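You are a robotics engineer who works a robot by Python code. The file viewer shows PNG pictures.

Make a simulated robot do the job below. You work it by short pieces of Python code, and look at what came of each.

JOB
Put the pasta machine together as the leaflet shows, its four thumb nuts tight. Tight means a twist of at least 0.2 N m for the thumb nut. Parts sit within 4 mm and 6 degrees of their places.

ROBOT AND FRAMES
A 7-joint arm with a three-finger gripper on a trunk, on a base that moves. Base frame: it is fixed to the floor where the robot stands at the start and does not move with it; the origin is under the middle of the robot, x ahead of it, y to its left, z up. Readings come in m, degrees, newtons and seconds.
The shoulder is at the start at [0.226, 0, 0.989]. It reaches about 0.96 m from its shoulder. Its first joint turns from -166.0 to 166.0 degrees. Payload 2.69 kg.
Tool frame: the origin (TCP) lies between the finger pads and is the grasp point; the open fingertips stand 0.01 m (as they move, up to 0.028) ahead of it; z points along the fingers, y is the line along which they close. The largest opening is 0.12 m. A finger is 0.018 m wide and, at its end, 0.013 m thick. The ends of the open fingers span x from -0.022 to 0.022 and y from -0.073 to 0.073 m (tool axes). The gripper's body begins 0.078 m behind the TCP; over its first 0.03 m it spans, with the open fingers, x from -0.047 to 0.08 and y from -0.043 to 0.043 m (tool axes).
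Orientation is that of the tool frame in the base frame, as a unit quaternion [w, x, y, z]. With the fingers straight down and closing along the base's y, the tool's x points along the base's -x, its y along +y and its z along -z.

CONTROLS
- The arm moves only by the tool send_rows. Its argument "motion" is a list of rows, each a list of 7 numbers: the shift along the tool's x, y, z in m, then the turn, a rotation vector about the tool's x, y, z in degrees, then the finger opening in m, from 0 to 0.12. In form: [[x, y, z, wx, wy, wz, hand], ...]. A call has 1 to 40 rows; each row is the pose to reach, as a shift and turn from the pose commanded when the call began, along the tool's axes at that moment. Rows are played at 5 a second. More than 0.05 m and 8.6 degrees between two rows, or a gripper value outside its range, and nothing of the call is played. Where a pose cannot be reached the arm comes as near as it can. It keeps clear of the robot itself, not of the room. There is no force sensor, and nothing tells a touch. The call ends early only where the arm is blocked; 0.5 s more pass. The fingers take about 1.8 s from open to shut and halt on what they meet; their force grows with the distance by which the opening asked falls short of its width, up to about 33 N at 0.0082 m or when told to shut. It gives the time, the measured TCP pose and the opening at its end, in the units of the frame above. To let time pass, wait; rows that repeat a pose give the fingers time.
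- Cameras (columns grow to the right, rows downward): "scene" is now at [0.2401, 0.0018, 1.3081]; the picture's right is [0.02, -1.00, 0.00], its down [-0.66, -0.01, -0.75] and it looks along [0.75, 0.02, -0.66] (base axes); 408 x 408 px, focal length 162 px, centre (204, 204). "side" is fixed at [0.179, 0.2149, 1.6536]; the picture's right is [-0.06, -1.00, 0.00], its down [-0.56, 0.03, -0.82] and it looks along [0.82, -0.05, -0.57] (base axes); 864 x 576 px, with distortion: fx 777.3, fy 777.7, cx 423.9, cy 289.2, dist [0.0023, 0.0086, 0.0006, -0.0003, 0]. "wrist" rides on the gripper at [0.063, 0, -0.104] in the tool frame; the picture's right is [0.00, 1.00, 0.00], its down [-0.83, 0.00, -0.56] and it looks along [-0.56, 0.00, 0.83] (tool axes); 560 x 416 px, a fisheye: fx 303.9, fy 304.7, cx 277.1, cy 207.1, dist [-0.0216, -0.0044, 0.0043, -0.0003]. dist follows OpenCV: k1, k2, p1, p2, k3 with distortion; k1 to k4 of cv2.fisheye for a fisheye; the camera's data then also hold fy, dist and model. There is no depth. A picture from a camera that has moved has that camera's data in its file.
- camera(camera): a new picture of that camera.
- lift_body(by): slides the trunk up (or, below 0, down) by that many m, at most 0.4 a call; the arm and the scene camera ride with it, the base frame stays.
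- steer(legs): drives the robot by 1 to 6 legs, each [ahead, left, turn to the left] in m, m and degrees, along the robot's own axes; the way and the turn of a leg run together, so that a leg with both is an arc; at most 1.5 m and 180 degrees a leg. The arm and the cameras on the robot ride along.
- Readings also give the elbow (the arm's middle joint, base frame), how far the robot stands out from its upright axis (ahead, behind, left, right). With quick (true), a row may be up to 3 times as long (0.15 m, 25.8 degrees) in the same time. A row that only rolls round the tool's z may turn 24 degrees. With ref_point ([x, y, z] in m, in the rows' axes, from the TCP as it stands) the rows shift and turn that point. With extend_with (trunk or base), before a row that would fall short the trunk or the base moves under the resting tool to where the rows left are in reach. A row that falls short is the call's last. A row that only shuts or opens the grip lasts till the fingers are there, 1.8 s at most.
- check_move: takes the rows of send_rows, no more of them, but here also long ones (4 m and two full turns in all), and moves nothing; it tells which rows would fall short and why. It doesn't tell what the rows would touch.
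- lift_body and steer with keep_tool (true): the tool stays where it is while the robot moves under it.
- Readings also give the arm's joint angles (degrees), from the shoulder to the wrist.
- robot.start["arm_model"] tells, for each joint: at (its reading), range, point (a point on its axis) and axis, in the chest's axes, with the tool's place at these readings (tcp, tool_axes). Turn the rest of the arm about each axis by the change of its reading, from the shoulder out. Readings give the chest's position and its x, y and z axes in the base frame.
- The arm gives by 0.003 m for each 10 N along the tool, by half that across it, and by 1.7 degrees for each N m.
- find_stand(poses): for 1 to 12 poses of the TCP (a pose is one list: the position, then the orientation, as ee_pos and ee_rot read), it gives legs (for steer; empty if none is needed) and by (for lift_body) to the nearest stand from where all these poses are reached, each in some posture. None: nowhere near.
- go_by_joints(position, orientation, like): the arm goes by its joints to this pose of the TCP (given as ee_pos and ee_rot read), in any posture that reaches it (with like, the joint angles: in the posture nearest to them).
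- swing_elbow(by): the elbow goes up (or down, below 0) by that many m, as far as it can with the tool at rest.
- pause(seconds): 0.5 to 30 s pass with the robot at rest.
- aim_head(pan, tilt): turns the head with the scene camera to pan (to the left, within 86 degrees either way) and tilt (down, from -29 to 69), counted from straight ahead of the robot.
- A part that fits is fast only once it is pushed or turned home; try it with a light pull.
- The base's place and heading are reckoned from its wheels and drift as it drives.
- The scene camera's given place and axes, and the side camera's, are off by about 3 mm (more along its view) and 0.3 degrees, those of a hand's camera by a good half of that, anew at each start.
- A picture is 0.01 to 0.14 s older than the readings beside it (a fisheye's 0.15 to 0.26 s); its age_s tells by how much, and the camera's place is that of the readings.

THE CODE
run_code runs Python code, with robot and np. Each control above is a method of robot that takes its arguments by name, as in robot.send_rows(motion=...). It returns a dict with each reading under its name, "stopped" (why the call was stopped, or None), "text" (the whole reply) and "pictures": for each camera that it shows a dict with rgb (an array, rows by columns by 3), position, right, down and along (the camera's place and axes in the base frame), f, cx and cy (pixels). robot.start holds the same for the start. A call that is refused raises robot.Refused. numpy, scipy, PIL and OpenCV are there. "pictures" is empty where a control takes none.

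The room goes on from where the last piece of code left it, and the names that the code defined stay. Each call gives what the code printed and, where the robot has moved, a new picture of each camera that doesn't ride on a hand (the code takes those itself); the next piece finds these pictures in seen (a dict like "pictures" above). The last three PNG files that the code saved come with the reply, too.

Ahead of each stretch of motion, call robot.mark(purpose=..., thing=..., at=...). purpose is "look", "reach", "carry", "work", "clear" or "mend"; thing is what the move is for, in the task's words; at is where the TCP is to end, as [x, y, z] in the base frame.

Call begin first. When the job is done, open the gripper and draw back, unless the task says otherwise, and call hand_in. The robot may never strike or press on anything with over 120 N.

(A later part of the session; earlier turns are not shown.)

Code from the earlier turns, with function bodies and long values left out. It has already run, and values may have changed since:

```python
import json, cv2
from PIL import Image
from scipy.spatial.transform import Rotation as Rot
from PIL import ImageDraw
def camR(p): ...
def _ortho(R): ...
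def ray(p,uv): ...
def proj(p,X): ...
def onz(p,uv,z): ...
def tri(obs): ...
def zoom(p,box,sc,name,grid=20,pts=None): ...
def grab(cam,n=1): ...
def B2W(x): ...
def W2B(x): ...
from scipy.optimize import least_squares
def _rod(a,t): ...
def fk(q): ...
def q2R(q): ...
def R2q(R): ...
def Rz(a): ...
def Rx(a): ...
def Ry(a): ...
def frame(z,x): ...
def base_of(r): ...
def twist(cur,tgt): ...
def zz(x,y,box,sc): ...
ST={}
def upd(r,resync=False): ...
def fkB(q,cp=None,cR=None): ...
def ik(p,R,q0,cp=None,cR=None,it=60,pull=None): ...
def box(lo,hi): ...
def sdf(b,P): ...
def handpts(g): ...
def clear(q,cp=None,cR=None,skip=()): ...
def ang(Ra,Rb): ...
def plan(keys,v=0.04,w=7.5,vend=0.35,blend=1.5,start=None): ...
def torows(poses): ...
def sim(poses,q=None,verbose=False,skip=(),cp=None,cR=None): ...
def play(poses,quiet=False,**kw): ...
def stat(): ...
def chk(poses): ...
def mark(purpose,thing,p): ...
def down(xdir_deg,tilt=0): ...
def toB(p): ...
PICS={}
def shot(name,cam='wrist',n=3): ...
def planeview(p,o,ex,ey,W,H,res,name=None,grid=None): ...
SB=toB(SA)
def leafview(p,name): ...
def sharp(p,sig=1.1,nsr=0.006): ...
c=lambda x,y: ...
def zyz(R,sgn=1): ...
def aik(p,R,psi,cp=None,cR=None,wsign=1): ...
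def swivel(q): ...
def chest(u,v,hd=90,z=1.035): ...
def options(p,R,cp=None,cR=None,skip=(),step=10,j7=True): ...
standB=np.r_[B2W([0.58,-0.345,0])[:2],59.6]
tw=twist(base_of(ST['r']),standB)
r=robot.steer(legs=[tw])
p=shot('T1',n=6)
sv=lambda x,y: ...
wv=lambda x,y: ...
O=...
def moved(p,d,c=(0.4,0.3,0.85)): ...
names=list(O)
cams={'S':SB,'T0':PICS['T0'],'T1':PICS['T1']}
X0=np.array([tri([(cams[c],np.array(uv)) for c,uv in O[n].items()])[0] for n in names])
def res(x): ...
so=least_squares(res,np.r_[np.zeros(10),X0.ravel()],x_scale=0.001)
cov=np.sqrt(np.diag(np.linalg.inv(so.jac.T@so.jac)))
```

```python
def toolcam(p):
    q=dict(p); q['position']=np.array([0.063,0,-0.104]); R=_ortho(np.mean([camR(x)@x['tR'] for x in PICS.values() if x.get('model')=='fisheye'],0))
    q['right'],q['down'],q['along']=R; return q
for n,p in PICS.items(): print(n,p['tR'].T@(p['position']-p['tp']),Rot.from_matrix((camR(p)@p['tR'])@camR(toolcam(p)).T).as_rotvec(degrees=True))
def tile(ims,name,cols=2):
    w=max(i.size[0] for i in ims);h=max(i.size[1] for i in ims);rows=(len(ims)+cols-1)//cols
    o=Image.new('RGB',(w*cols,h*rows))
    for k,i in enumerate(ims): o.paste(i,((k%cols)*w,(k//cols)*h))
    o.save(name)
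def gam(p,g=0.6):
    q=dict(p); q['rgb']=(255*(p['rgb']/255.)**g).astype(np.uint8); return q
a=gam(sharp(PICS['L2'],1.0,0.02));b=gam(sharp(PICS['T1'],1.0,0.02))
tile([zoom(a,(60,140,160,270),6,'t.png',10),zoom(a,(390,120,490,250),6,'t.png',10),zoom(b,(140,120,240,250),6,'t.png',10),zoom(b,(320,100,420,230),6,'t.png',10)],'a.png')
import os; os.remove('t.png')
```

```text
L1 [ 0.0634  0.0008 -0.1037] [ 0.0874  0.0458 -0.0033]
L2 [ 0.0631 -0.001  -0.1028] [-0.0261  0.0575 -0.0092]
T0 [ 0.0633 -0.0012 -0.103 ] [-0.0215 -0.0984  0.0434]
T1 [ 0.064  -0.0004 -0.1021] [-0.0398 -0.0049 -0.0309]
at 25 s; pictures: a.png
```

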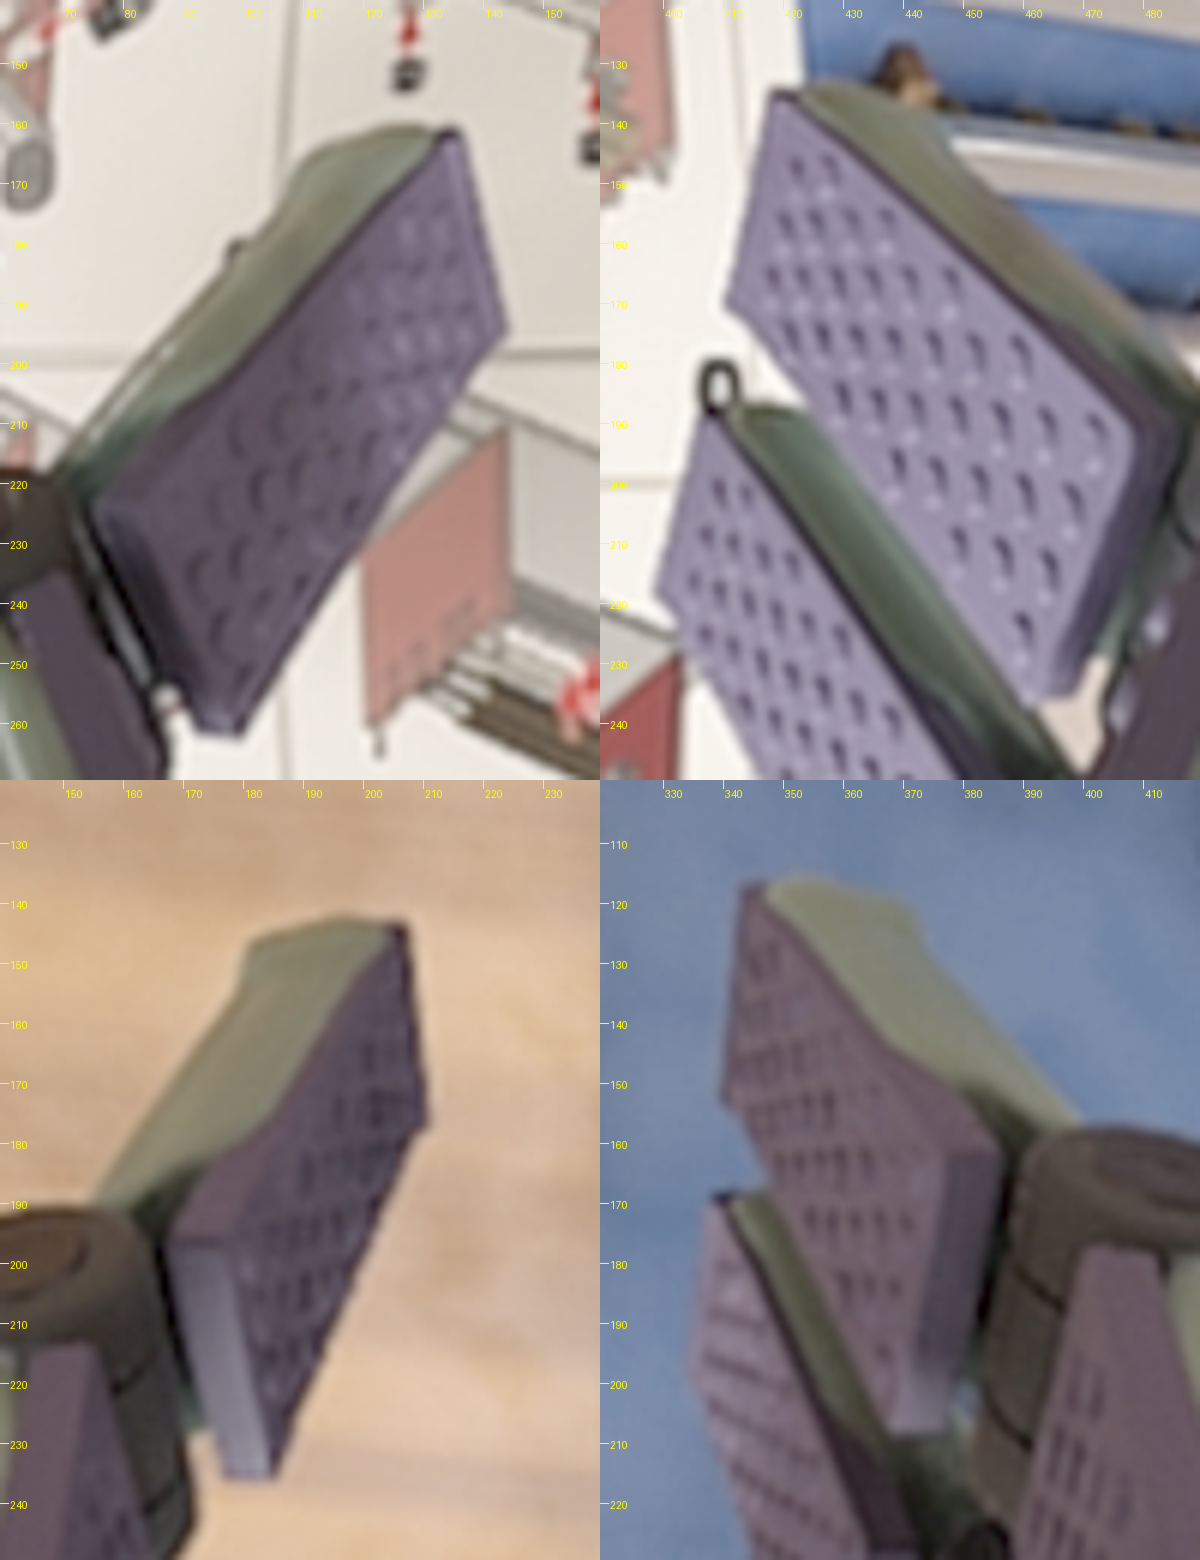

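```python
TC=toolcam(PICS['T1']); print(camR(TC))
xs=[0.009,-0.009,0.022,0.004,-0.004,-0.022]; sg=[-1,-1,1,1,1,1]
FO={0.1199:[(136.2,161.0),(144.7,194.5),(417.7,134.5),(410,170.3),(406.2,187.8),(398.2,218.7)],0.0604:[(207.5,143.2),(211.2,177.7),(343,116.8),(339.5,153.3),(337.3,168.5),(333.8,199.5)]}
for w,uvs in FO.items():
    for x,sgn,uv in zip(xs,sg,uvs):
        d=ray(TC,uv); print(w,x,TC['position']+d*(sgn*w/2-TC['position'][1])/d[1])
def res(x):
    c=moved(TC,x[:6],TC['position']); r=[]
    for (w,uvs),z in zip(FO.items(),(x[6],x[7])):
        P=np.array([[a,b*(w/2+x[8]),z] for a,b in zip(xs,sg)]); r+=list(((proj(c,P)-uvs)/0.5).ravel())
    return np.r_[r,x[:3]/0.002,x[3:6]/0.003,(x[6]-0.010)/0.0004,x[8]/0.0005]
so=least_squares(res,np.r_[np.zeros(6),0.01,0.026,0],x_scale=0.001); print(so.x*1000,np.sqrt(np.diag(np.linalg.inv(so.jac.T@so.jac)))*1000,so.fun.round(1))
```

```text
[[ 0.0063  1.     -0.0012]
 [-0.8321  0.0045 -0.5546]
 [-0.5546  0.0045  0.8321]]
0.1199 0.009 [ 0.013 -0.06   0.006]
0.1199 -0.009 [-0.0043 -0.06    0.0068]
0.1199 0.022 [0.0245 0.06   0.0095]
0.1199 0.004 [0.0073 0.0599 0.0097]
0.1199 -0.004 [-0.0016  0.06    0.0094]
0.1199 -0.022 [-0.0191  0.06    0.0095]
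0.0604 0.009 [ 0.0145 -0.0302  0.0191]
0.0604 -0.009 [-0.0029 -0.0302  0.0193]
0.0604 0.022 [0.0246 0.0302 0.0273]
0.0604 0.004 [0.0064 0.0302 0.0273]
0.0604 -0.004 [-0.0024  0.0302  0.0285]
0.0604 -0.022 [-0.0202  0.0302  0.0281]
[-2.7404  0.9344  0.9179 -0.3951 -1.455   0.8617  9.9633 26.7101  0.6064] [0.3656 0.4327 0.591  2.5893 2.8524 1.6498 0.3926 0.516  0.1797] [ 0.3 -0.9 -0.6  1.7 -0.3 -1.3 -0.6  2.3 -0.2 -1.7 -0.7  0.5  0.4 -0.2  0.2 -1.1 -0.   0.2 -0.1 -0.   1.1 -0.1  0.6  0.9 -1.4  0.5  0.5 -0.1 -0.5  0.3 -0.1
  1.2]
at 25 s; pictures: none, as the robot has not moved
```

```python
from scipy.ndimage import map_coordinates, gaussian_filter1d
CAL={'stated':np.array([0.0633,-0.0002,-0.1037]),'pos':TC['position']+so.x[:3],'R':camR(moved(TC,so.x[:6],TC['position'])),'Rs':camR(TC)}
def tipz(w): return 0.028-0.06+np.sqrt(0.06**2-(w/2-0.0172)**2)
def toolpose(p):
    R=_ortho(camR(p)).T@CAL['Rs']; return p['position']-R@CAL['stated'],R
def camat(p,t,R):
    q=dict(p); q['position']=t+R@CAL['pos']; q['right'],q['down'],q['along']=CAL['R']@R.T; q['t']=t;q['Rt']=R; return q
def cal(p):
    if isinstance(p,str): p=PICS[p]
    return camat(p,*toolpose(p))
def intool(p):
    if isinstance(p,str): p=PICS[p]
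    return camat(p,np.zeros(3),np.eye(3))
def seg(a,b,n=8,m=0.08):
    a=np.array(a,float);b=np.array(b,float);f=np.linspace(m,1-m,n)[:,None]; d=(b-a)/np.linalg.norm(b-a)
    return np.c_[a+f*(b-a),np.tile(d,(n,1))]
def perp(ax,ref=None):
    ax=np.array(ax,float);ax=ax/np.linalg.norm(ax); ref=np.array(ref if ref is not None else ([1,0,0] if abs(ax[0])<0.8 else [0,1,0]),float)
    e1=ref-ax*(ref@ax);e1/=np.linalg.norm(e1);return e1,np.cross(ax,e1)
def circ(c,ax,r,n=24,a0=0,a1=360,ref=None):
    e1,e2=perp(ax,ref); t=np.radians(np.linspace(a0,a1,n,endpoint=(a1-a0)<360))[:,None]
    return np.c_[np.array(c)+r*(np.cos(t)*e1+np.sin(t)*e2),-np.sin(t)*e1+np.cos(t)*e2]
def sil(a,b,r,cam,n=8,m=0.08,sides=(1,-1)):
    a=np.array(a,float);b=np.array(b,float);d=(b-a)/np.linalg.norm(b-a);o=cam-a;o=o-d*(o@d);D=np.linalg.norm(o);e1=o/D;e2=np.cross(d,e1);c=r/D;s_=np.sqrt(1-c*c)
    return np.vstack([seg(a+r*(c*e1+k*s_*e2),b+r*(c*e1+k*s_*e2),n,m) for k in sides])
def fingermask(p,grow=0.0015):
    c=intool(p); w=p['w']; m=np.zeros(p['rgb'].shape[:2],np.uint8); z=tipz(w)
    for x0,x1,sg_ in ((-0.009,0.009,-1),(0.004,0.022,1),(-0.022,-0.004,1)):
        for pts in ([(w/2,z),(w/2+0.013,z),(w/2+0.02,z-0.042),(w/2,z-0.042)],[(w/2+0.003,z-0.04),(w/2+0.025,z-0.036),(0.045,-0.078),(0.018,-0.078)]):
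            P=np.array([[x,sg_*y,zz_] for x in (x0-grow,x1+grow) for y,zz_ in pts]); P=np.vstack([P,(P[:,None]+P[None]).reshape(-1,3)/2])
            cv2.fillConvexPoly(m,cv2.convexHull(np.round(proj(c,P)).astype(np.int32)),1)
    m[318:]=1
    return cv2.dilate(m,np.ones((5,5),np.uint8))>0
def findedges(p,E,search,feat=None,mask=None,thr=4):
    u=proj(p,E[:,:3]); t=proj(p,E[:,:3]+1e-4*E[:,3:6])-u; t/=np.linalg.norm(t,axis=1)[:,None]+1e-12; n=np.c_[-t[:,1],t[:,0]]
    s_=np.arange(-search-2,search+2.01,0.25); img=p.get('f32',p['rgb']).astype(np.float32)
    if feat is not None: img=feat(img)[...,None]
    prof=0
    for k in (-1,0,1):
        G=u[:,None]+s_[None,:,None]*n[:,None]+k*0.8*t[:,None]
        prof=prof+np.stack([map_coordinates(img[...,c],[G[...,1],G[...,0]],order=1,mode='nearest') for c in range(img.shape[2])],-1)/3
    g=gaussian_filter1d(prof,2.0,axis=1,order=1,mode='nearest')*4; g=np.sqrt((g**2).mean(-1))
    pk=(g[:,1:-1]>=g[:,:-2])&(g[:,1:-1]>g[:,2:]); sc=np.where(pk,g[:,1:-1]*np.exp(-0.5*(s_[1:-1]/search)**2)*(np.abs(s_[1:-1])<=search),0); i=sc.argmax(1)+1; k=np.arange(len(u))
    a,b,c=g[k,i-1],g[k,i],g[k,i+1]; off=s_[i]+0.25*0.5*(a-c)/np.minimum(a-2*b+c,-1e-6)
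    h,w=img.shape[:2]; ok=(sc.max(1)>0)&(b>thr)&(u[:,0]>3)&(u[:,0]<w-4)&(u[:,1]>3)&(u[:,1]<h-4)
    if mask is not None: ok&=~mask[np.clip(u[:,1].round().astype(int),0,h-1),np.clip(u[:,0].round().astype(int),0,w-1)]
    return u+off[:,None]*n,n,ok
def efit(model,x0,views,sig=None,search=(5,3,2),feat=None,masks=None,camf=None,thr=4,verbose=True):
    """model(x,view_index,campos)->Nx6 edge samples; sig: prior sigmas"""
    x0=np.array(x0,float);x=x0.copy(); sig=np.array(sig if sig is not None else np.ones(len(x)),float)
    if masks is None: masks=[fingermask(v) if v.get('model')=='fisheye' else None for v in views]
    cams=lambda x:[camf(x,i,v) for i,v in enumerate(views)] if camf else views
    for sr in search:
        M=[findedges(v,model(x,i,v['position']),sr,feat,masks[i],thr) for i,v in enumerate(cams(x))]
        def res(x):
            return np.concatenate([(((proj(v,model(x,i,v['position'])[:,:3])-M[i][0])*M[i][1]).sum(1))[M[i][2]]/0.4 for i,v in enumerate(cams(x))])
        W=np.ones(len(res(x)))
        for _ in range(3):
            so=least_squares(lambda y:np.r_[res(x0+y*sc_)*W,y*sc_/sig],(x-x0)/(sc_:=np.minimum(sig,1.0)),diff_step=None,method='lm'); x=x0+so.x*sc_; rr=res(x); W=1/np.sqrt(1+(rr/(sr*0.6))**2)
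    sd=np.sqrt(np.diag(np.linalg.inv(so.jac.T@so.jac)))*sc_
    if verbose: print('n',len(rr),'med px',round(np.median(np.abs(rr))*0.4,2),'x',x.round(4),'sd',sd.round(4))
    efit.last=(model,x,cams(x),M); return x
def showfit(name,sc=None,margin=25,size=900,cols=2,g=0.8):
    model,x,views,M=efit.last; ims=[]
    for i,v in enumerate(views):
        u=proj(v,model(x,i,v['position'])[:,:3]); ims.append(overlay(v,u[M[i][2]],u[~M[i][2]],margin,size,g))
    tile(ims,name,min(cols,len(ims)))
def overlay(v,u,bad=(),margin=25,size=900,g=0.8,box=None):
    h,w=v['rgb'].shape[:2]; u=np.array(u).reshape(-1,2)
    if box is None: box=(max(int(u[:,0].min()-margin),0),max(int(u[:,1].min()-margin),0),min(int(u[:,0].max()+margin),w),min(int(u[:,1].max()+margin),h))
    sc=size/max(box[2]-box[0],box[3]-box[1]); vv=gam(sharp(v,1.0,0.015) if v.get('model')=='fisheye' else v,g)
    import io; b=io.BytesIO(); b.name='x.png'; im=zoom(vv,box,sc,b,10 if sc>5 else 20); d=ImageDraw.Draw(im)
    for pts,col in ((u,(0,255,0)),(bad,(255,0,255))):
        for a,b_ in pts:
            X=(a-box[0]+.5)*sc;Y=(b_-box[1]+.5)*sc; d.ellipse([X-1.5,Y-1.5,X+1.5,Y+1.5],fill=col)
    return im
def rect(c,th,L,W,n=14):
    R=Rz(th);c=np.array(c);P=[c+R@np.array([a*L/2,b*W/2,0]) for a,b in ((1,1),(-1,1),(-1,-1),(1,-1))]
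    return np.vstack([seg(P[0],P[1],n,.03),seg(P[1],P[2],4,.25),seg(P[2],P[3],n,.03),seg(P[3],P[0],4,.25)])
x=efit(lambda x,i,c:rect([x[0],x[1],0.838],x[2],x[3],x[4]),[0.195,0.408,98.6,0.145,0.014],[cal('T1')],[.01,.01,5,.01,.005]); showfit('a.png')
cams={'S':SB,'T0':cal('T0'),'T1':cal('T1')}
def res(x):
    cs={'S':moved(SB,x[:6],SB['position']),'T0':moved(cams['T0'],np.r_[x[6:9],0,0,x[9]]),'T1':cams['T1']}
    X=x[10:].reshape(-1,3); r=[]
    for i,n in enumerate(names):
        for c,uv in O[n].items(): r+=list((proj(cs[c],X[i])-uv)/0.4)
    return np.r_[r,x[:3]/[0.01,0.01,0.003],x[3:6]/[0.005,0.005,0.01],x[6:8]/0.006,x[8]/0.001,x[9]/0.006]
so2=least_squares(res,np.r_[np.zeros(10),X0.ravel()],x_scale=0.001); print(so2.x[:10],np.abs(so2.fun).max())
PP={n:so2.x[10+3*i:13+3*i] for i,n in enumerate(names)}; print(PP)
SB2=moved(SB,so2.x[:6],SB['position'])
print('tool pose',toolpose(PICS['T1'])[0],ST['p'])
```

```text
n 36 med px 0.13 x [ 0.1959  0.407  98.5532  0.1459  0.0144] sd [0.0001 0.0001 0.0833 0.0003 0.0001]
[ 0.0007 -0.0043 -0.     -0.0015  0.0043  0.0046 -0.0036  0.0011 -0.002  -0.0008] 2.006940627022512
{'scrA': array([0.178 , 0.4776, 0.8405]), 'scrB': array([0.192 , 0.4803, 0.837 ]), 'scrC': array([0.1998, 0.3342, 0.8381]), 'scrD': array([0.2139, 0.3357, 0.837 ]), 'w1': array([0.3196, 0.4244, 0.8385]), 'b2': array([0.2733, 0.1474, 0.8393]), 'ax1': array([0.3597, 0.4654, 0.8455]), 'ax2': array([0.359 , 0.4133, 0.8469]), 'ax3': array([0.3592, 0.3616, 0.8475]), 'b1': array([0.3709, 0.272 , 0.8392]), 'h1': array([0.4053, 0.2426, 0.8469]), 'h2': array([0.5313, 0.2426, 0.8451]), 'h3': array([0.4053, 0.188 , 0.847 ]), 'h4': array([0.5307, 0.1883, 0.8465]), 'dial': array([0.353 , 0.1101, 0.8463]), 'pin': array([0.2345, 0.1848, 0.885 ]), 'combC': array([0.2798, 0.1787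, 0.8367]), 'combD': array([0.2934, 0.1789, 0.8348])}
tool pose [0.1822 0.4041 0.9589] [0.1825 0.4033 0.9605]
at 25 s; pictures: a.png
```

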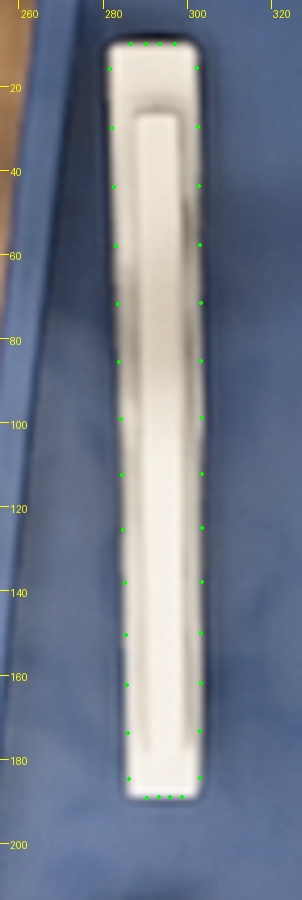

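```python
def go(keys,skip=('machine',),minclear=0.008,**kw):
    ps=plan(keys,**kw); q,e,c=sim(ps,skip=skip)
    if e>0.002 or c[0]<minclear: print('NOT MOVED: sim',q.round(0),e,c); return False
    print('rows',len(ps),'clear',c,end=' | '); return play(ps)
def look(name,n=5):
    p=shot(name,n=n); t,R=toolpose(p)
    print(name,'cam-tool',t.round(4),'vs cmd mm',((t-ST['pc'])*1000).round(1),'deg',np.degrees(Rot.from_matrix(R@ST['Rc'].T).as_rotvec()).round(2)); return cal(p)
mark('reach','scraper',[0.197,0.407,0.856])
go([([0.197,0.407,0.888],down(98.55),0.028)])
look('T2')
def scr(x,i,c): return rect([x[0],x[1],x[5]],x[2],x[3],x[4])
x=efit(scr,[0.1959,0.407,98.55,0.146,0.0144,0.838],[cal('T1'),cal('T2')],[.01,.01,5,.01,.005,.005]); showfit('a.png')
zoom(sharp(PICS['T2']),(0,0,560,340),2.4,'b.png')
```

```text
rows 5 clear (0.072, 'hand-wall', 3) | t 26.5 p [0.1962 0.4083 0.8886] err mm [-0.8  1.3  0.6] deg [-0.1   0.05  0.09] w 0.0281 q [-66.4  99.7  91.3  60.   80.9  93.8  -2.4] elbow [0.267 0.057 1.092] chest z 1.034
T2 cam-tool [0.1973 0.4084 0.8897] vs cmd mm [0.3 1.4 1.7] deg [-0.18  0.08  0.  ]
n 37 med px 0.13 x [ 0.1958  0.4071 98.5562  0.1456  0.0143  0.8385] sd [0.0002 0.0006 0.0814 0.0016 0.0002 0.0025]
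at 26 s; pictures: scene, side, a.png, b.png
```

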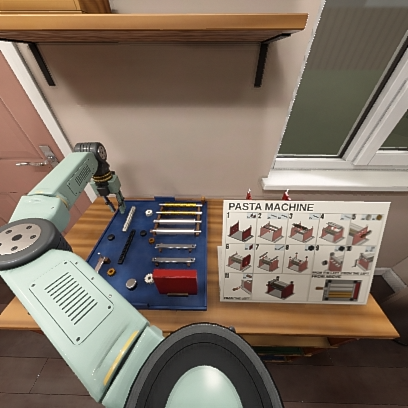

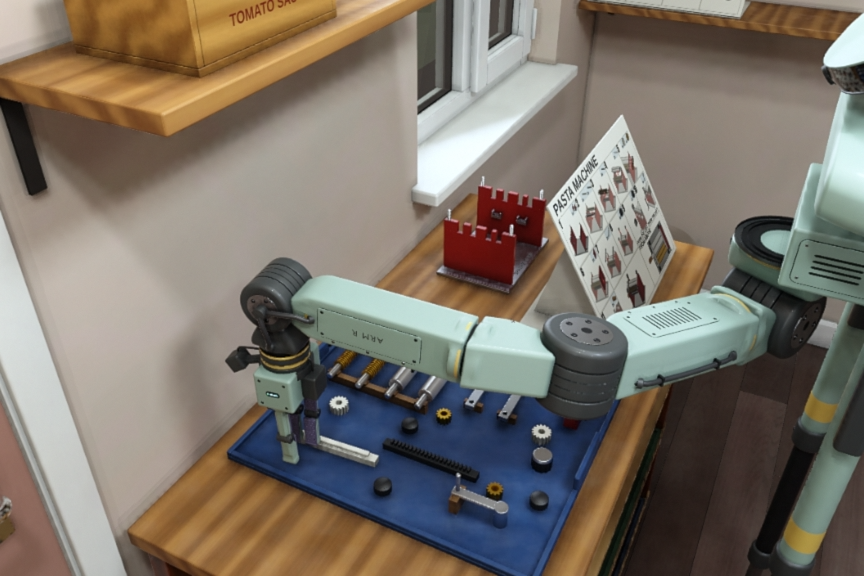

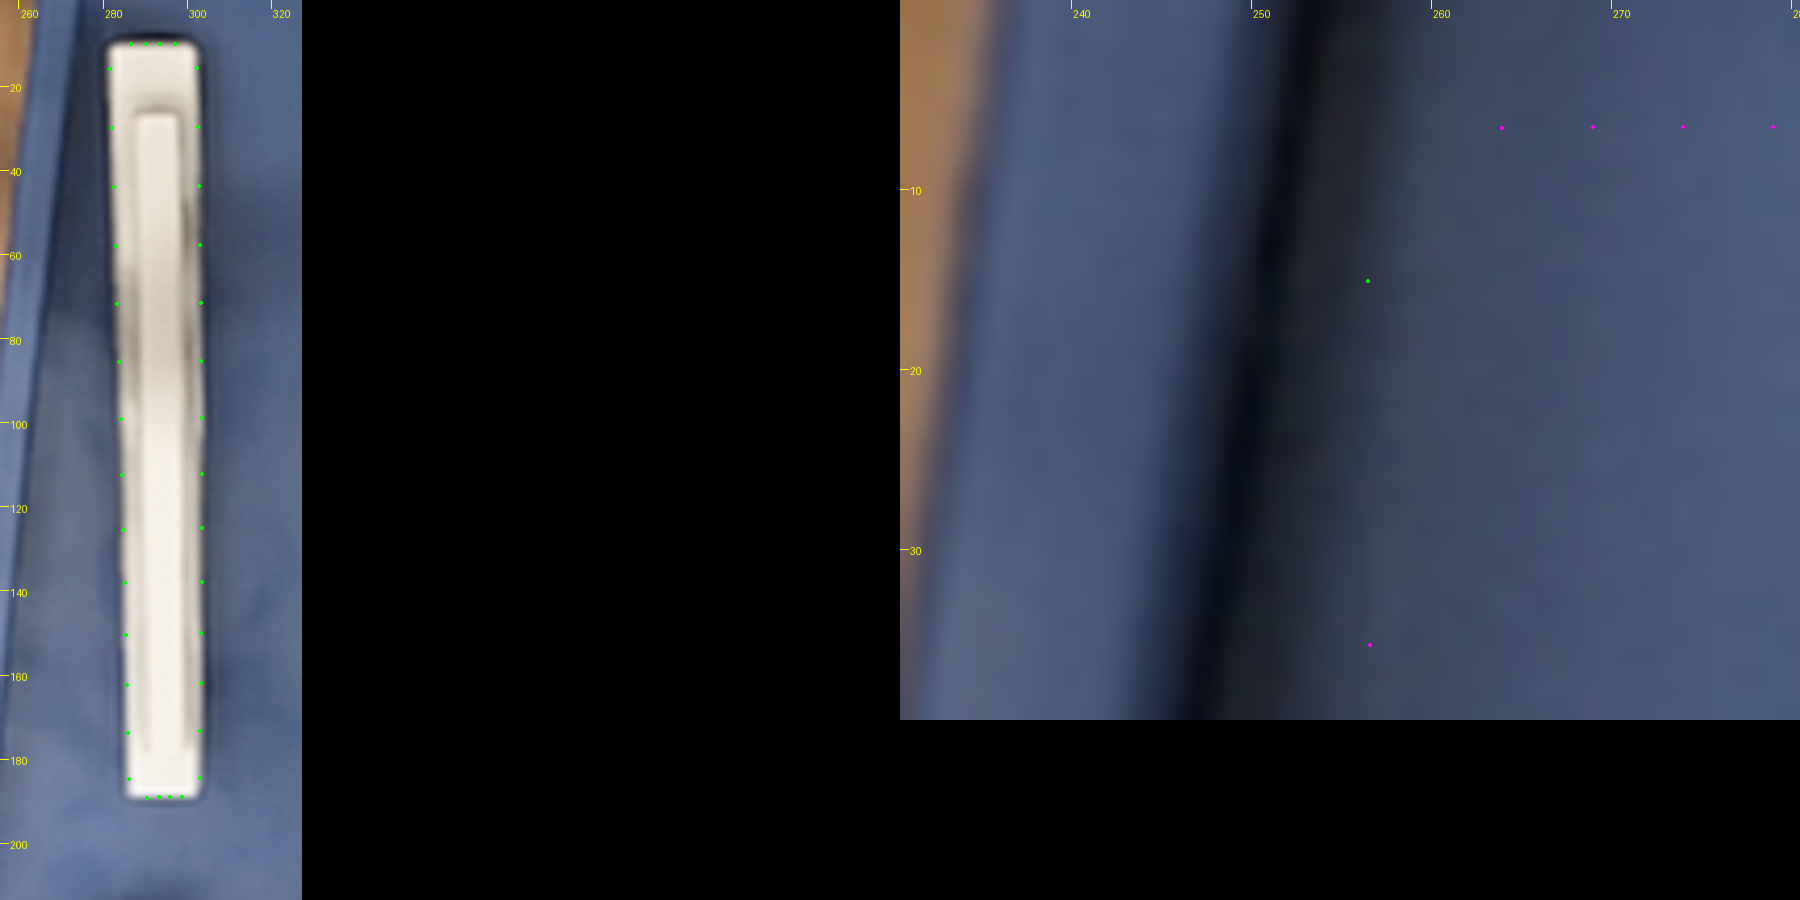

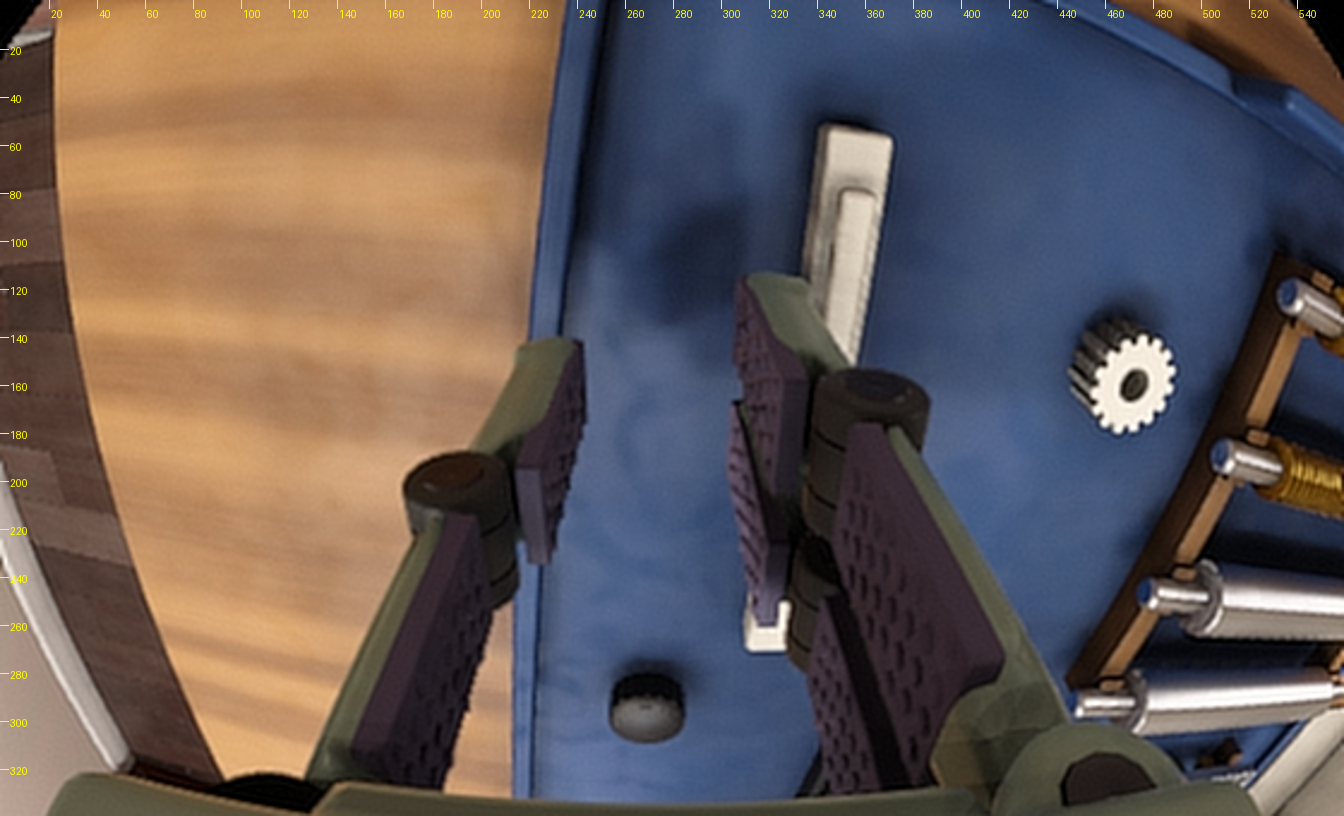

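```python
c2=cal('T2')
A=onz(c2,[wv(823,124),wv(893,137),wv(747,651)],0.838); print(A)
def side(n=4):
    p=toB(grab('side',n)); q=dict(SB2); q['rgb']=p['rgb']; q['f32']=p['f32']; return q
S3=side()
th=np.degrees(np.arctan2(*(A[0]-A[2])[1::-1])); cc=(A[1]+A[2])/2; print(th,cc)
x=efit(lambda x,i,c:rect([x[0],x[1],0.838],x[2],x[3],x[4]),[cc[0],cc[1],th,0.1459,0.0144],[c2],[.01,.01,5,.002,.001],search=(4,2)); showfit('a.png')
d=np.abs(S3['f32']-SB['f32']).max(2); tile([zoom(S3,(220,160,700,576),2,'b.png',0,proj(S3,rect([x[0],x[1],0.838],x[2],x[3],x[4],4)[:,:3])),zoom(np.repeat(np.clip(d*4,0,255).astype(np.uint8)[...,None],3,2),(220,160,700,576),2,'b.png',0)],'b.png')
print(tri([(cal('T1'),np.array(wv(1063,273))),(c2,np.array(wv(1133,385)))]))
```

```text
[[0.2232 0.4628 0.838 ]
 [0.2387 0.4638 0.838 ]
 [0.2383 0.3142 0.838 ]]
95.81560576287899 [0.2385 0.389  0.838 ]
n 12 med px 0.07 x [ 0.2378  0.3903 94.7408  0.1459  0.0142] sd [0.0002 0.001  0.1399 0.002  0.0002]
(array([0.3068, 0.4279, 0.8584]), [[-0.2, 0.2], [0.2, -0.2]])
at 26 s; pictures: a.png, b.png
```

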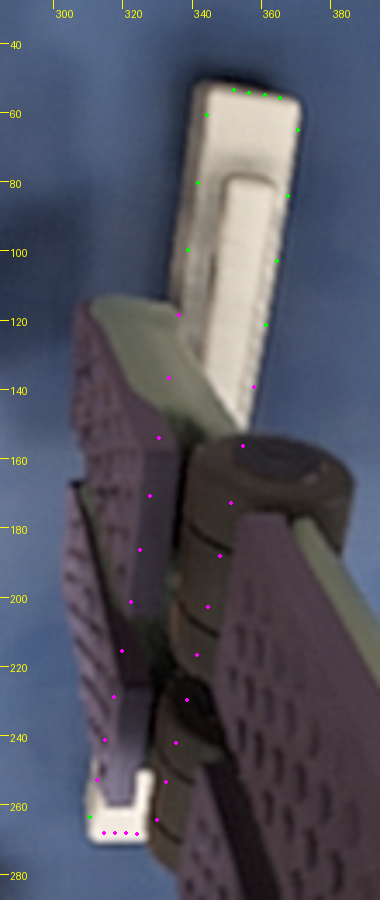

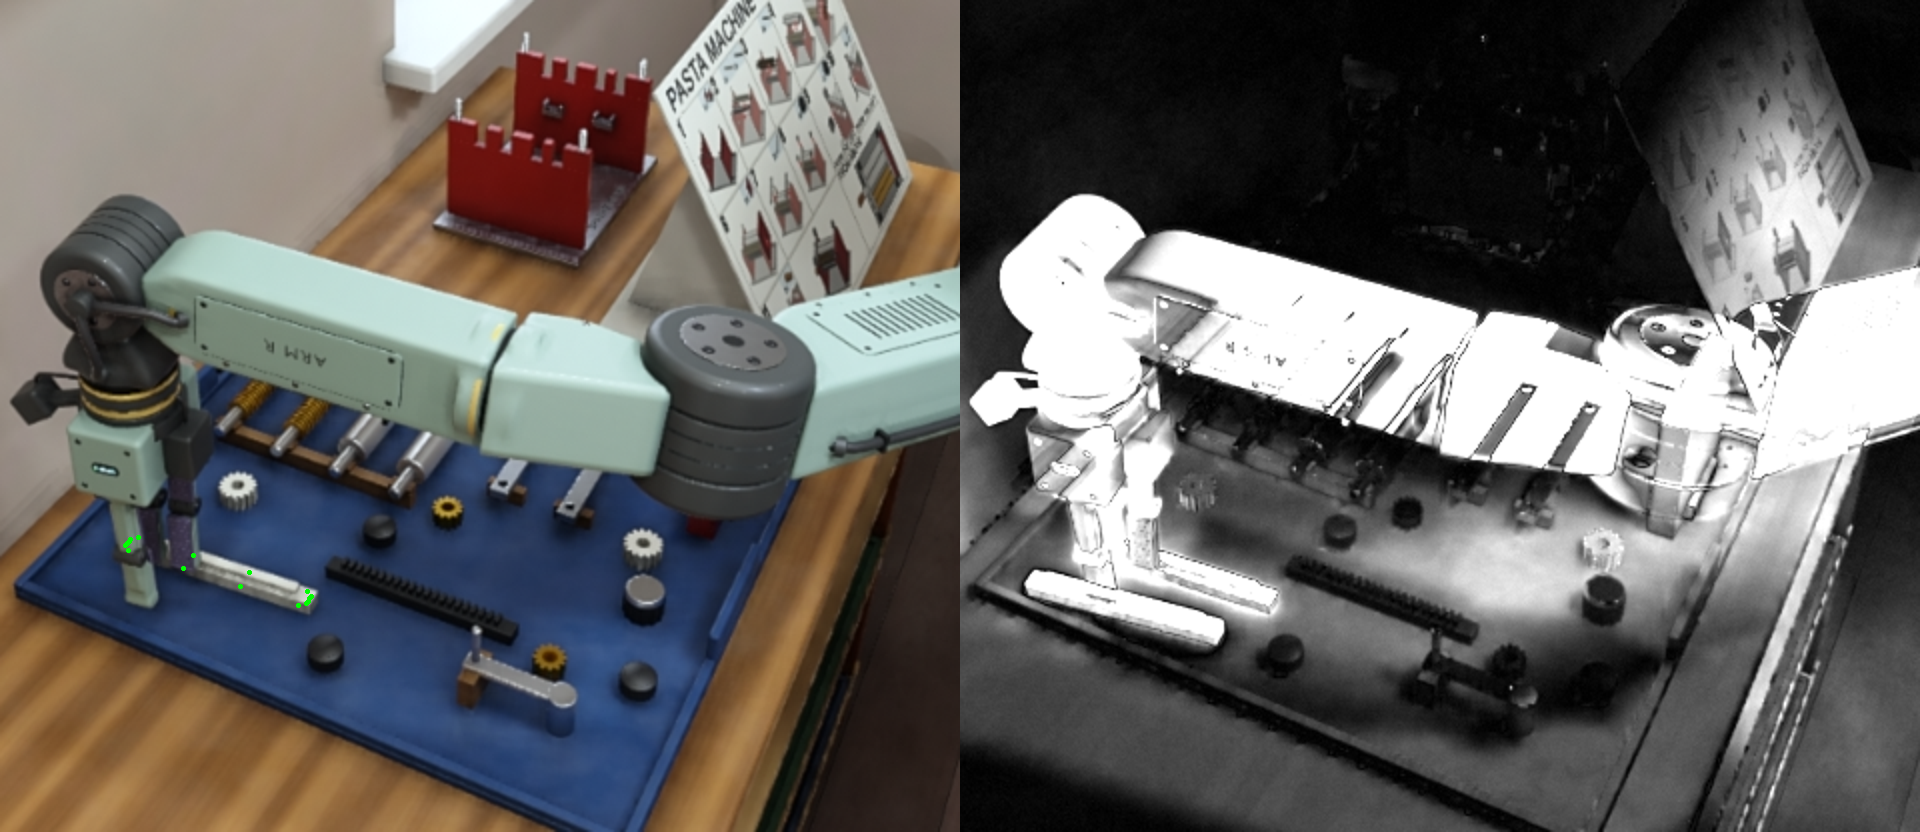

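```python
t,R=toolpose(PICS['T2']); w=ST['w']
F=np.array([[x,-y,tipz(w)] for x in (0.009,-0.009) for y in (w/2,w/2+0.013)])@R.T+t
zoom(S3,(270,425,390,485),11,'a.png',10,np.vstack([proj(S3,F),proj(S3,A)]))
```

```text
at 26 s; pictures: a.png
```

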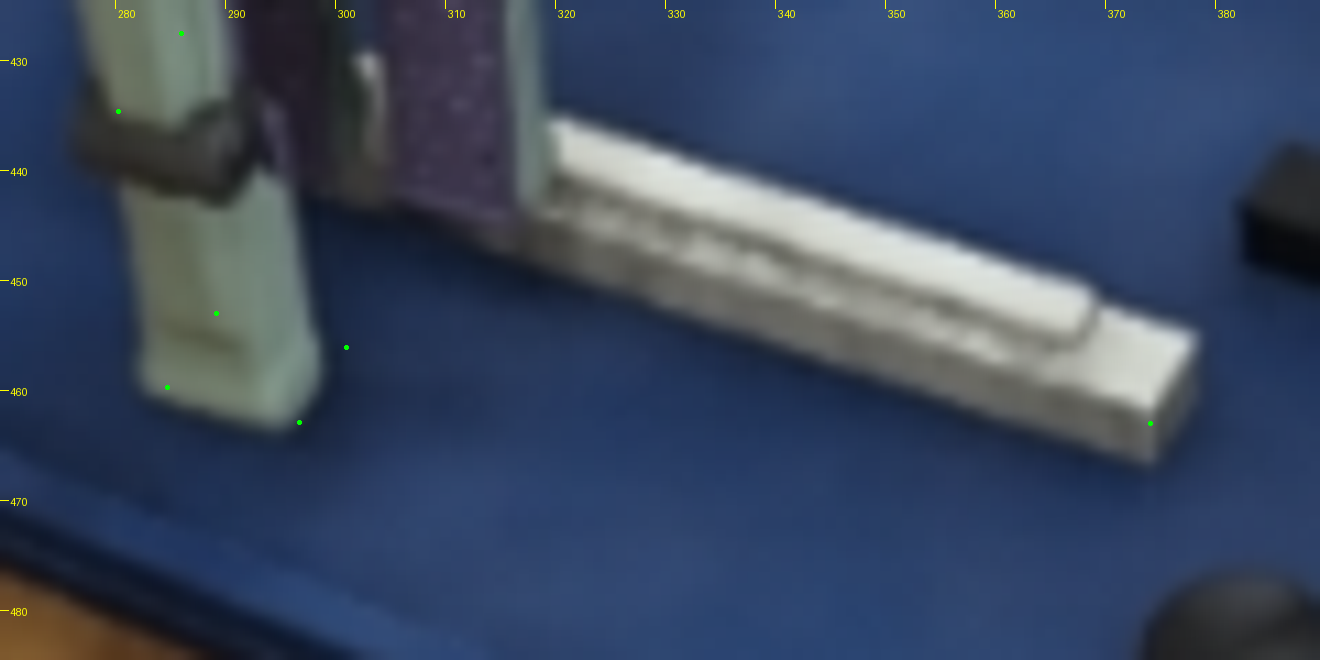

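```python
fv=lambda x,y:zz(x,y,(270,425),11)
O['w1']['T2']=wv(1133,385);O['ax1']['T2']=wv(1288,297);O['ax2']['T2']=wv(1223,456);O['ax3']['T2']=wv(1147,594)
O['scrC2']={'S':fv(1153,407),'T2':wv(747,651)}
names=list(O); cams['T2']=c2
X0=np.array([tri([(cams[c],np.array(uv)) for c,uv in O[n].items()])[0] for n in names])
Fo=np.array([fv(139,394),fv(283,434),fv(324,376)]); F3=F[[1,3,2]]
def res(x):
    cs={'S':moved(SB,x[:6],SB['position']),'T0':moved(cams['T0'],np.r_[x[6:9],0,0,x[9]]),'T1':moved(cams['T1'],np.r_[x[10:13],0,0,0]),'T2':moved(cams['T2'],np.r_[x[13:16],0,0,0])}
    X=x[16:].reshape(-1,3); r=[]
    for i,n in enumerate(names):
        for c,uv in O[n].items(): r+=list((proj(cs[c],X[i])-uv)/0.45)
    return np.r_[r,((proj(cs['S'],F3+x[13:16])-Fo)/0.6).ravel(),x[:3]/[0.01,0.01,0.003],x[3:6]/[0.005,0.005,0.01],x[6:8]/0.006,x[8]/0.001,x[9]/0.006,x[10:16]/0.0008]
so2=least_squares(res,np.r_[np.zeros(16),X0.ravel()],x_scale=0.001); print(so2.x[:16],np.abs(so2.fun).max())
PP={n:so2.x[16+3*i:19+3*i] for i,n in enumerate(names)}; print(PP)
SB2=moved(SB,so2.x[:6],SB['position'])
zt=np.mean([PP[k][2] for k in ('scrA','scrB','scrC','scrD','scrC2')]); print(zt)
A=onz(c2,[wv(826,124),wv(893,137),wv(747,651)],zt); print(A,(A[1]+A[2])/2,np.degrees(np.arctan2(*(A[0]-A[2])[1::-1])))
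```

```text
[-0.0005 -0.0078 -0.0013  0.0016  0.0024  0.0045 -0.0028  0.0002 -0.0011 -0.001   0.0009 -0.0007  0.0014 -0.0008  0.0007 -0.0006] 4.180404501125092
{'scrA': array([0.1789, 0.477 , 0.8416]), 'scrB': array([0.1929, 0.4796, 0.8381]), 'scrC': array([0.2006, 0.3333, 0.839 ]), 'scrD': array([0.2148, 0.3349, 0.8379]), 'w1': array([0.3201, 0.4236, 0.8411]), 'b2': array([0.2741, 0.1465, 0.8401]), 'ax1': array([0.3599, 0.4644, 0.8479]), 'ax2': array([0.3603, 0.4129, 0.8483]), 'ax3': array([0.3605, 0.3609, 0.8484]), 'b1': array([0.3717, 0.2711, 0.8401]), 'h1': array([0.4062, 0.2417, 0.8477]), 'h2': array([0.5321, 0.2417, 0.8463]), 'h3': array([0.4062, 0.1871, 0.8476]), 'h4': array([0.5316, 0.1874, 0.8473]), 'dial': array([0.3538, 0.109 , 0.8467]), 'pin': array([0.2351, 0.1838, 0.8854]), 'combC': array([0.2805, 0.1778, 0.8372]), 'combD': array([0.2942, 0.178 , 0.8353]), 'scrC2': array([0.2382, 0.3149, 0.8381])}
0.8389416342307191
[[0.2236 0.463  0.8389]
 [0.2384 0.4638 0.8389]
 [0.238  0.3152 0.8389]] [0.2382 0.3895 0.8389] 95.57157570363873
at 26 s; pictures: none, as the robot has not moved
```

```python
def grip(g,n=1):
    return play([(ST['pc'],ST['Rc'],g)]*n)
mark('reach','scraper',[0.238,0.389,0.857])
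go([([0.238,0.3885,0.888],down(95.5),0.032,0.6),([0.238,0.3885,0.857],None,None,0.45)],blend=1.0)
c=look('T3')
x=efit(lambda x,i,c:rect([x[0],x[1],zt],x[2],x[3],x[4]),[0.2382,0.3895,95.5,0.147,0.0144],[c],[.01,.01,5,.002,.001],search=(4,2)); showfit('a.png')
if np.hypot(x[0]-c['t'][0],x[1]-c['t'][1])<0.004 and efit.last[3][0][2].sum()>15:
    grip(0.0); look('T4'); zoom(sharp(PICS['T4']),(100,0,460,340),2.6,'b.png')
```

```text
rows 6 clear (0.073, 'hand-wall', 0) | t 28.1 p [0.2367 0.3904 0.8569] err mm [-1.3  1.9 -0.1] deg [ 0.2  -0.1   0.09] w 0.0317 q [-71.4  98.   91.8  74.1  81.6  90.3  -8.2] elbow [0.255 0.029 1.084] chest z 1.034
T3 cam-tool [0.2373 0.3897 0.8565] vs cmd mm [-0.7  1.2 -0.5] deg [ 0.12 -0.14 -0.01]
n 10 med px 0.15 x [ 0.239   0.3884 96.8581  0.147   0.0144] sd [0.0005 0.001  0.1393 0.002  0.001 ]
at 28 s; pictures: scene, side, a.png
```

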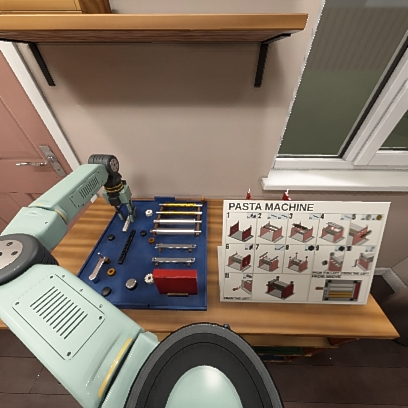

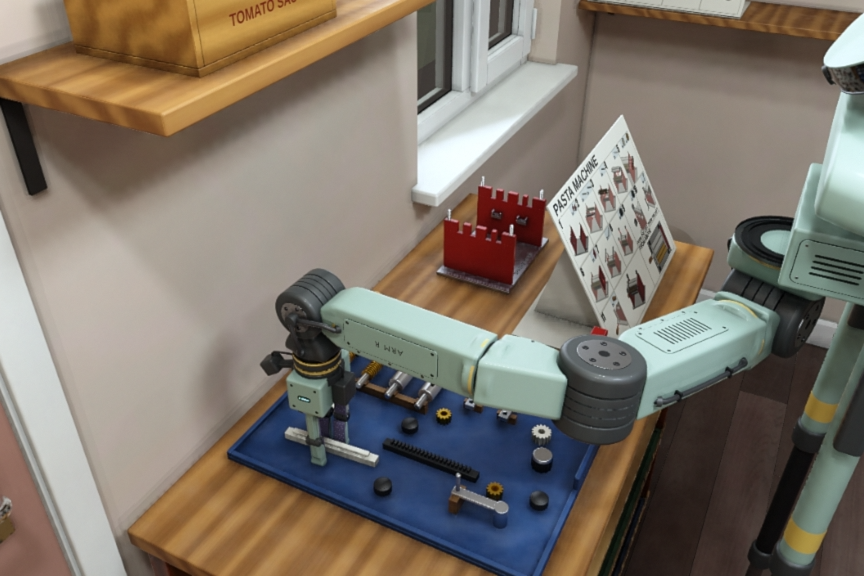

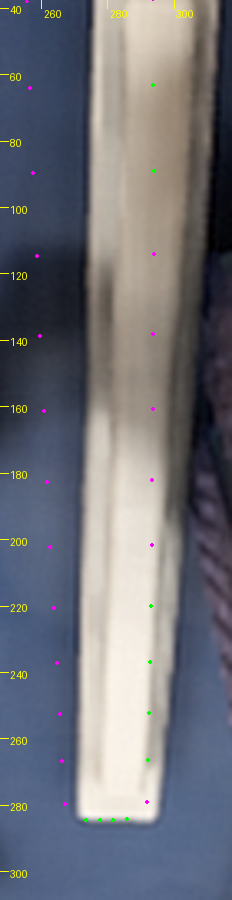

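```python
c=cal('T3'); zoom(gam(sharp(c),0.8),(100,0,460,340),3,'a.png')
S4=side(); tile([zoom(S3,(270,410,390,485),7,'b.png',10),zoom(S4,(270,410,390,485),7,'b.png',10)],'b.png')
```

```text
at 28 s; pictures: a.png, b.png
```

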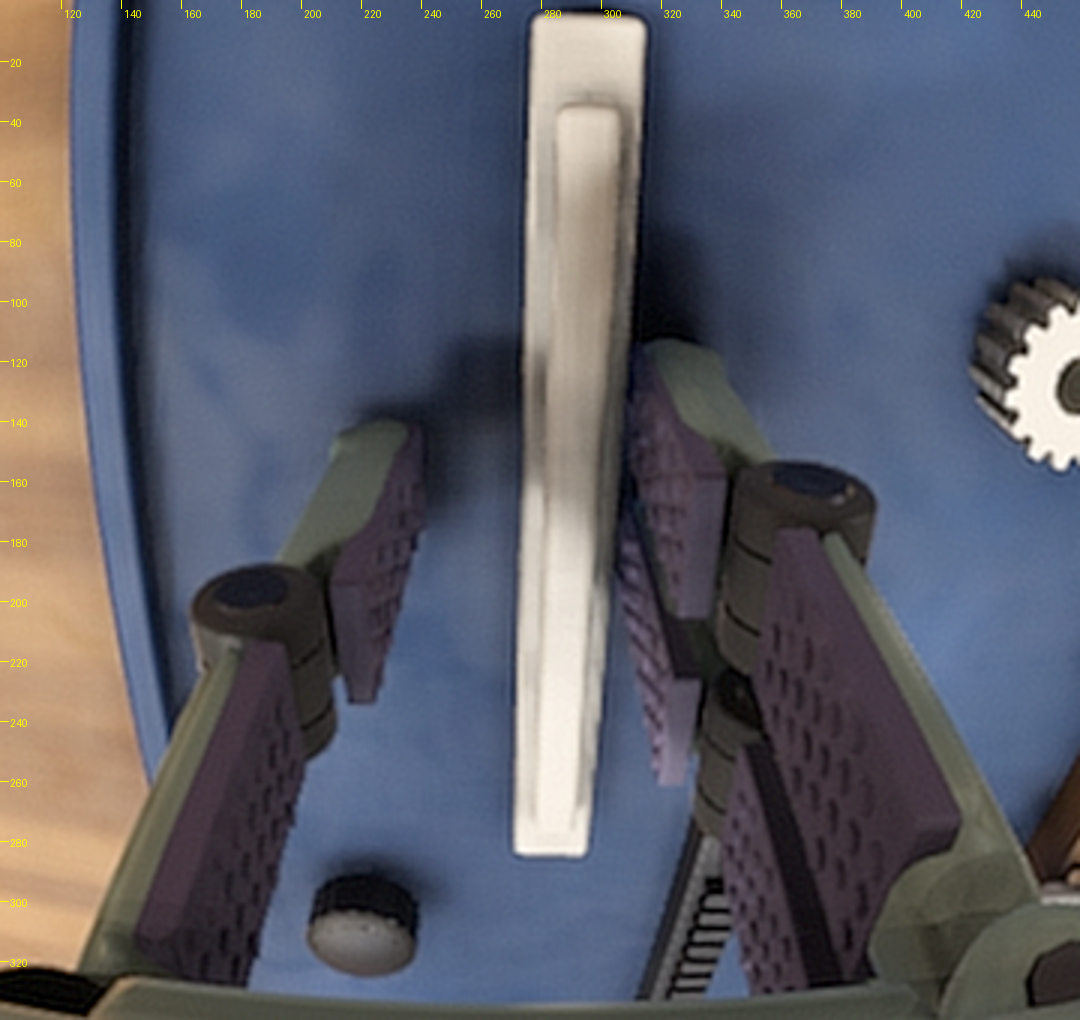

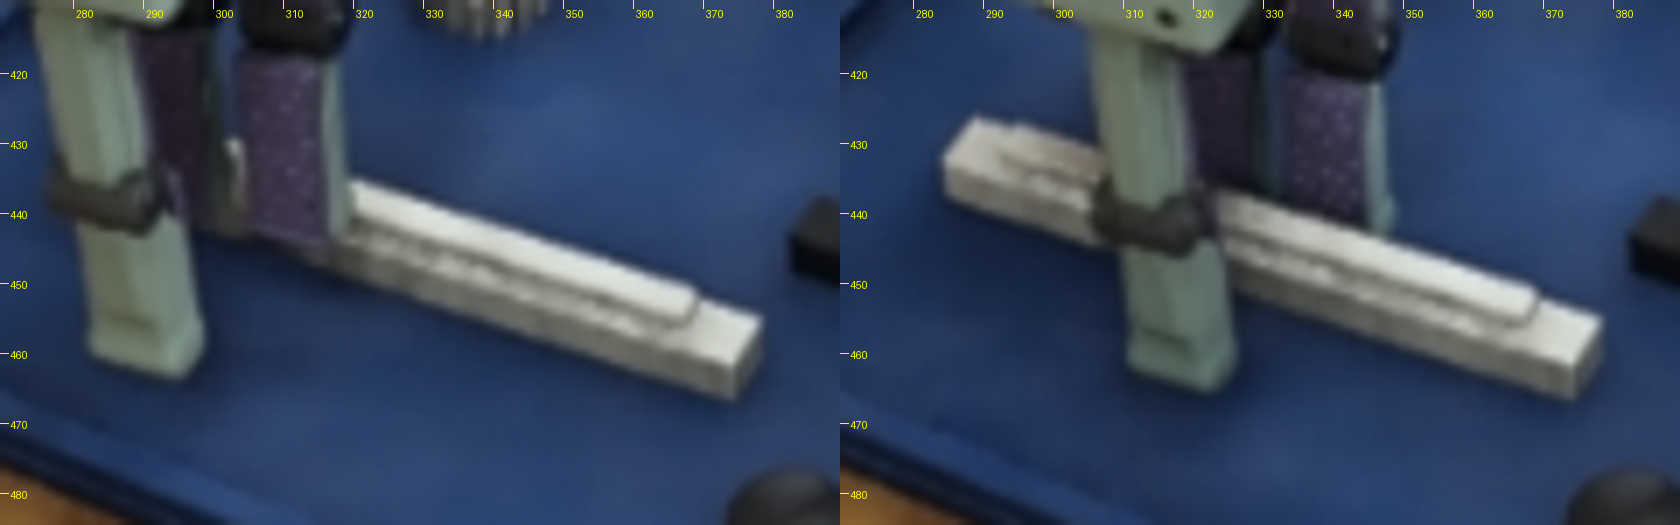

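```python
ims=[]
for n in ('T1','T2','T3'):
    c=cal(n); im=Image.fromarray(planeview(sharp(c,1.0,0.02),[0.15,0.50,0.839],[1,0,0],[0,-1,0],0.2,0.25,0.00033)); d=ImageDraw.Draw(im)
    for u in np.arange(0.16,0.35,0.02): X=(u-0.15)/0.00033; d.line([(X,0),(X,760)],fill=(255,255,0)); d.text((X+2,2),f'{u:.2f}',fill=(255,0,0))
    for v in np.arange(0.26,0.5,0.02): Y=(0.5-v)/0.00033; d.line([(0,Y),(610,Y)],fill=(255,255,0)); d.text((2,Y),f'{v:.2f}',fill=(255,0,0))
    ims.append(im); print(n,c['t'],PICS[n]['tp'],PICS[n]['pc'],fkB(PICS[n]['q'])[0])
tile(ims,'a.png',3)
```

```text
T1 [0.1822 0.4041 0.9589] [0.1825 0.4033 0.9605] [0.1825 0.4033 0.9605] [0.1829 0.404  0.9596]
T2 [0.1973 0.4084 0.8897] [0.1962 0.4083 0.8886] [0.197 0.407 0.888] [0.1975 0.4079 0.8879]
T3 [0.2373 0.3897 0.8565] [0.2367 0.3904 0.8569] [0.238  0.3885 0.857 ] [0.2376 0.3897 0.8561]
at 28 s; pictures: a.png
```

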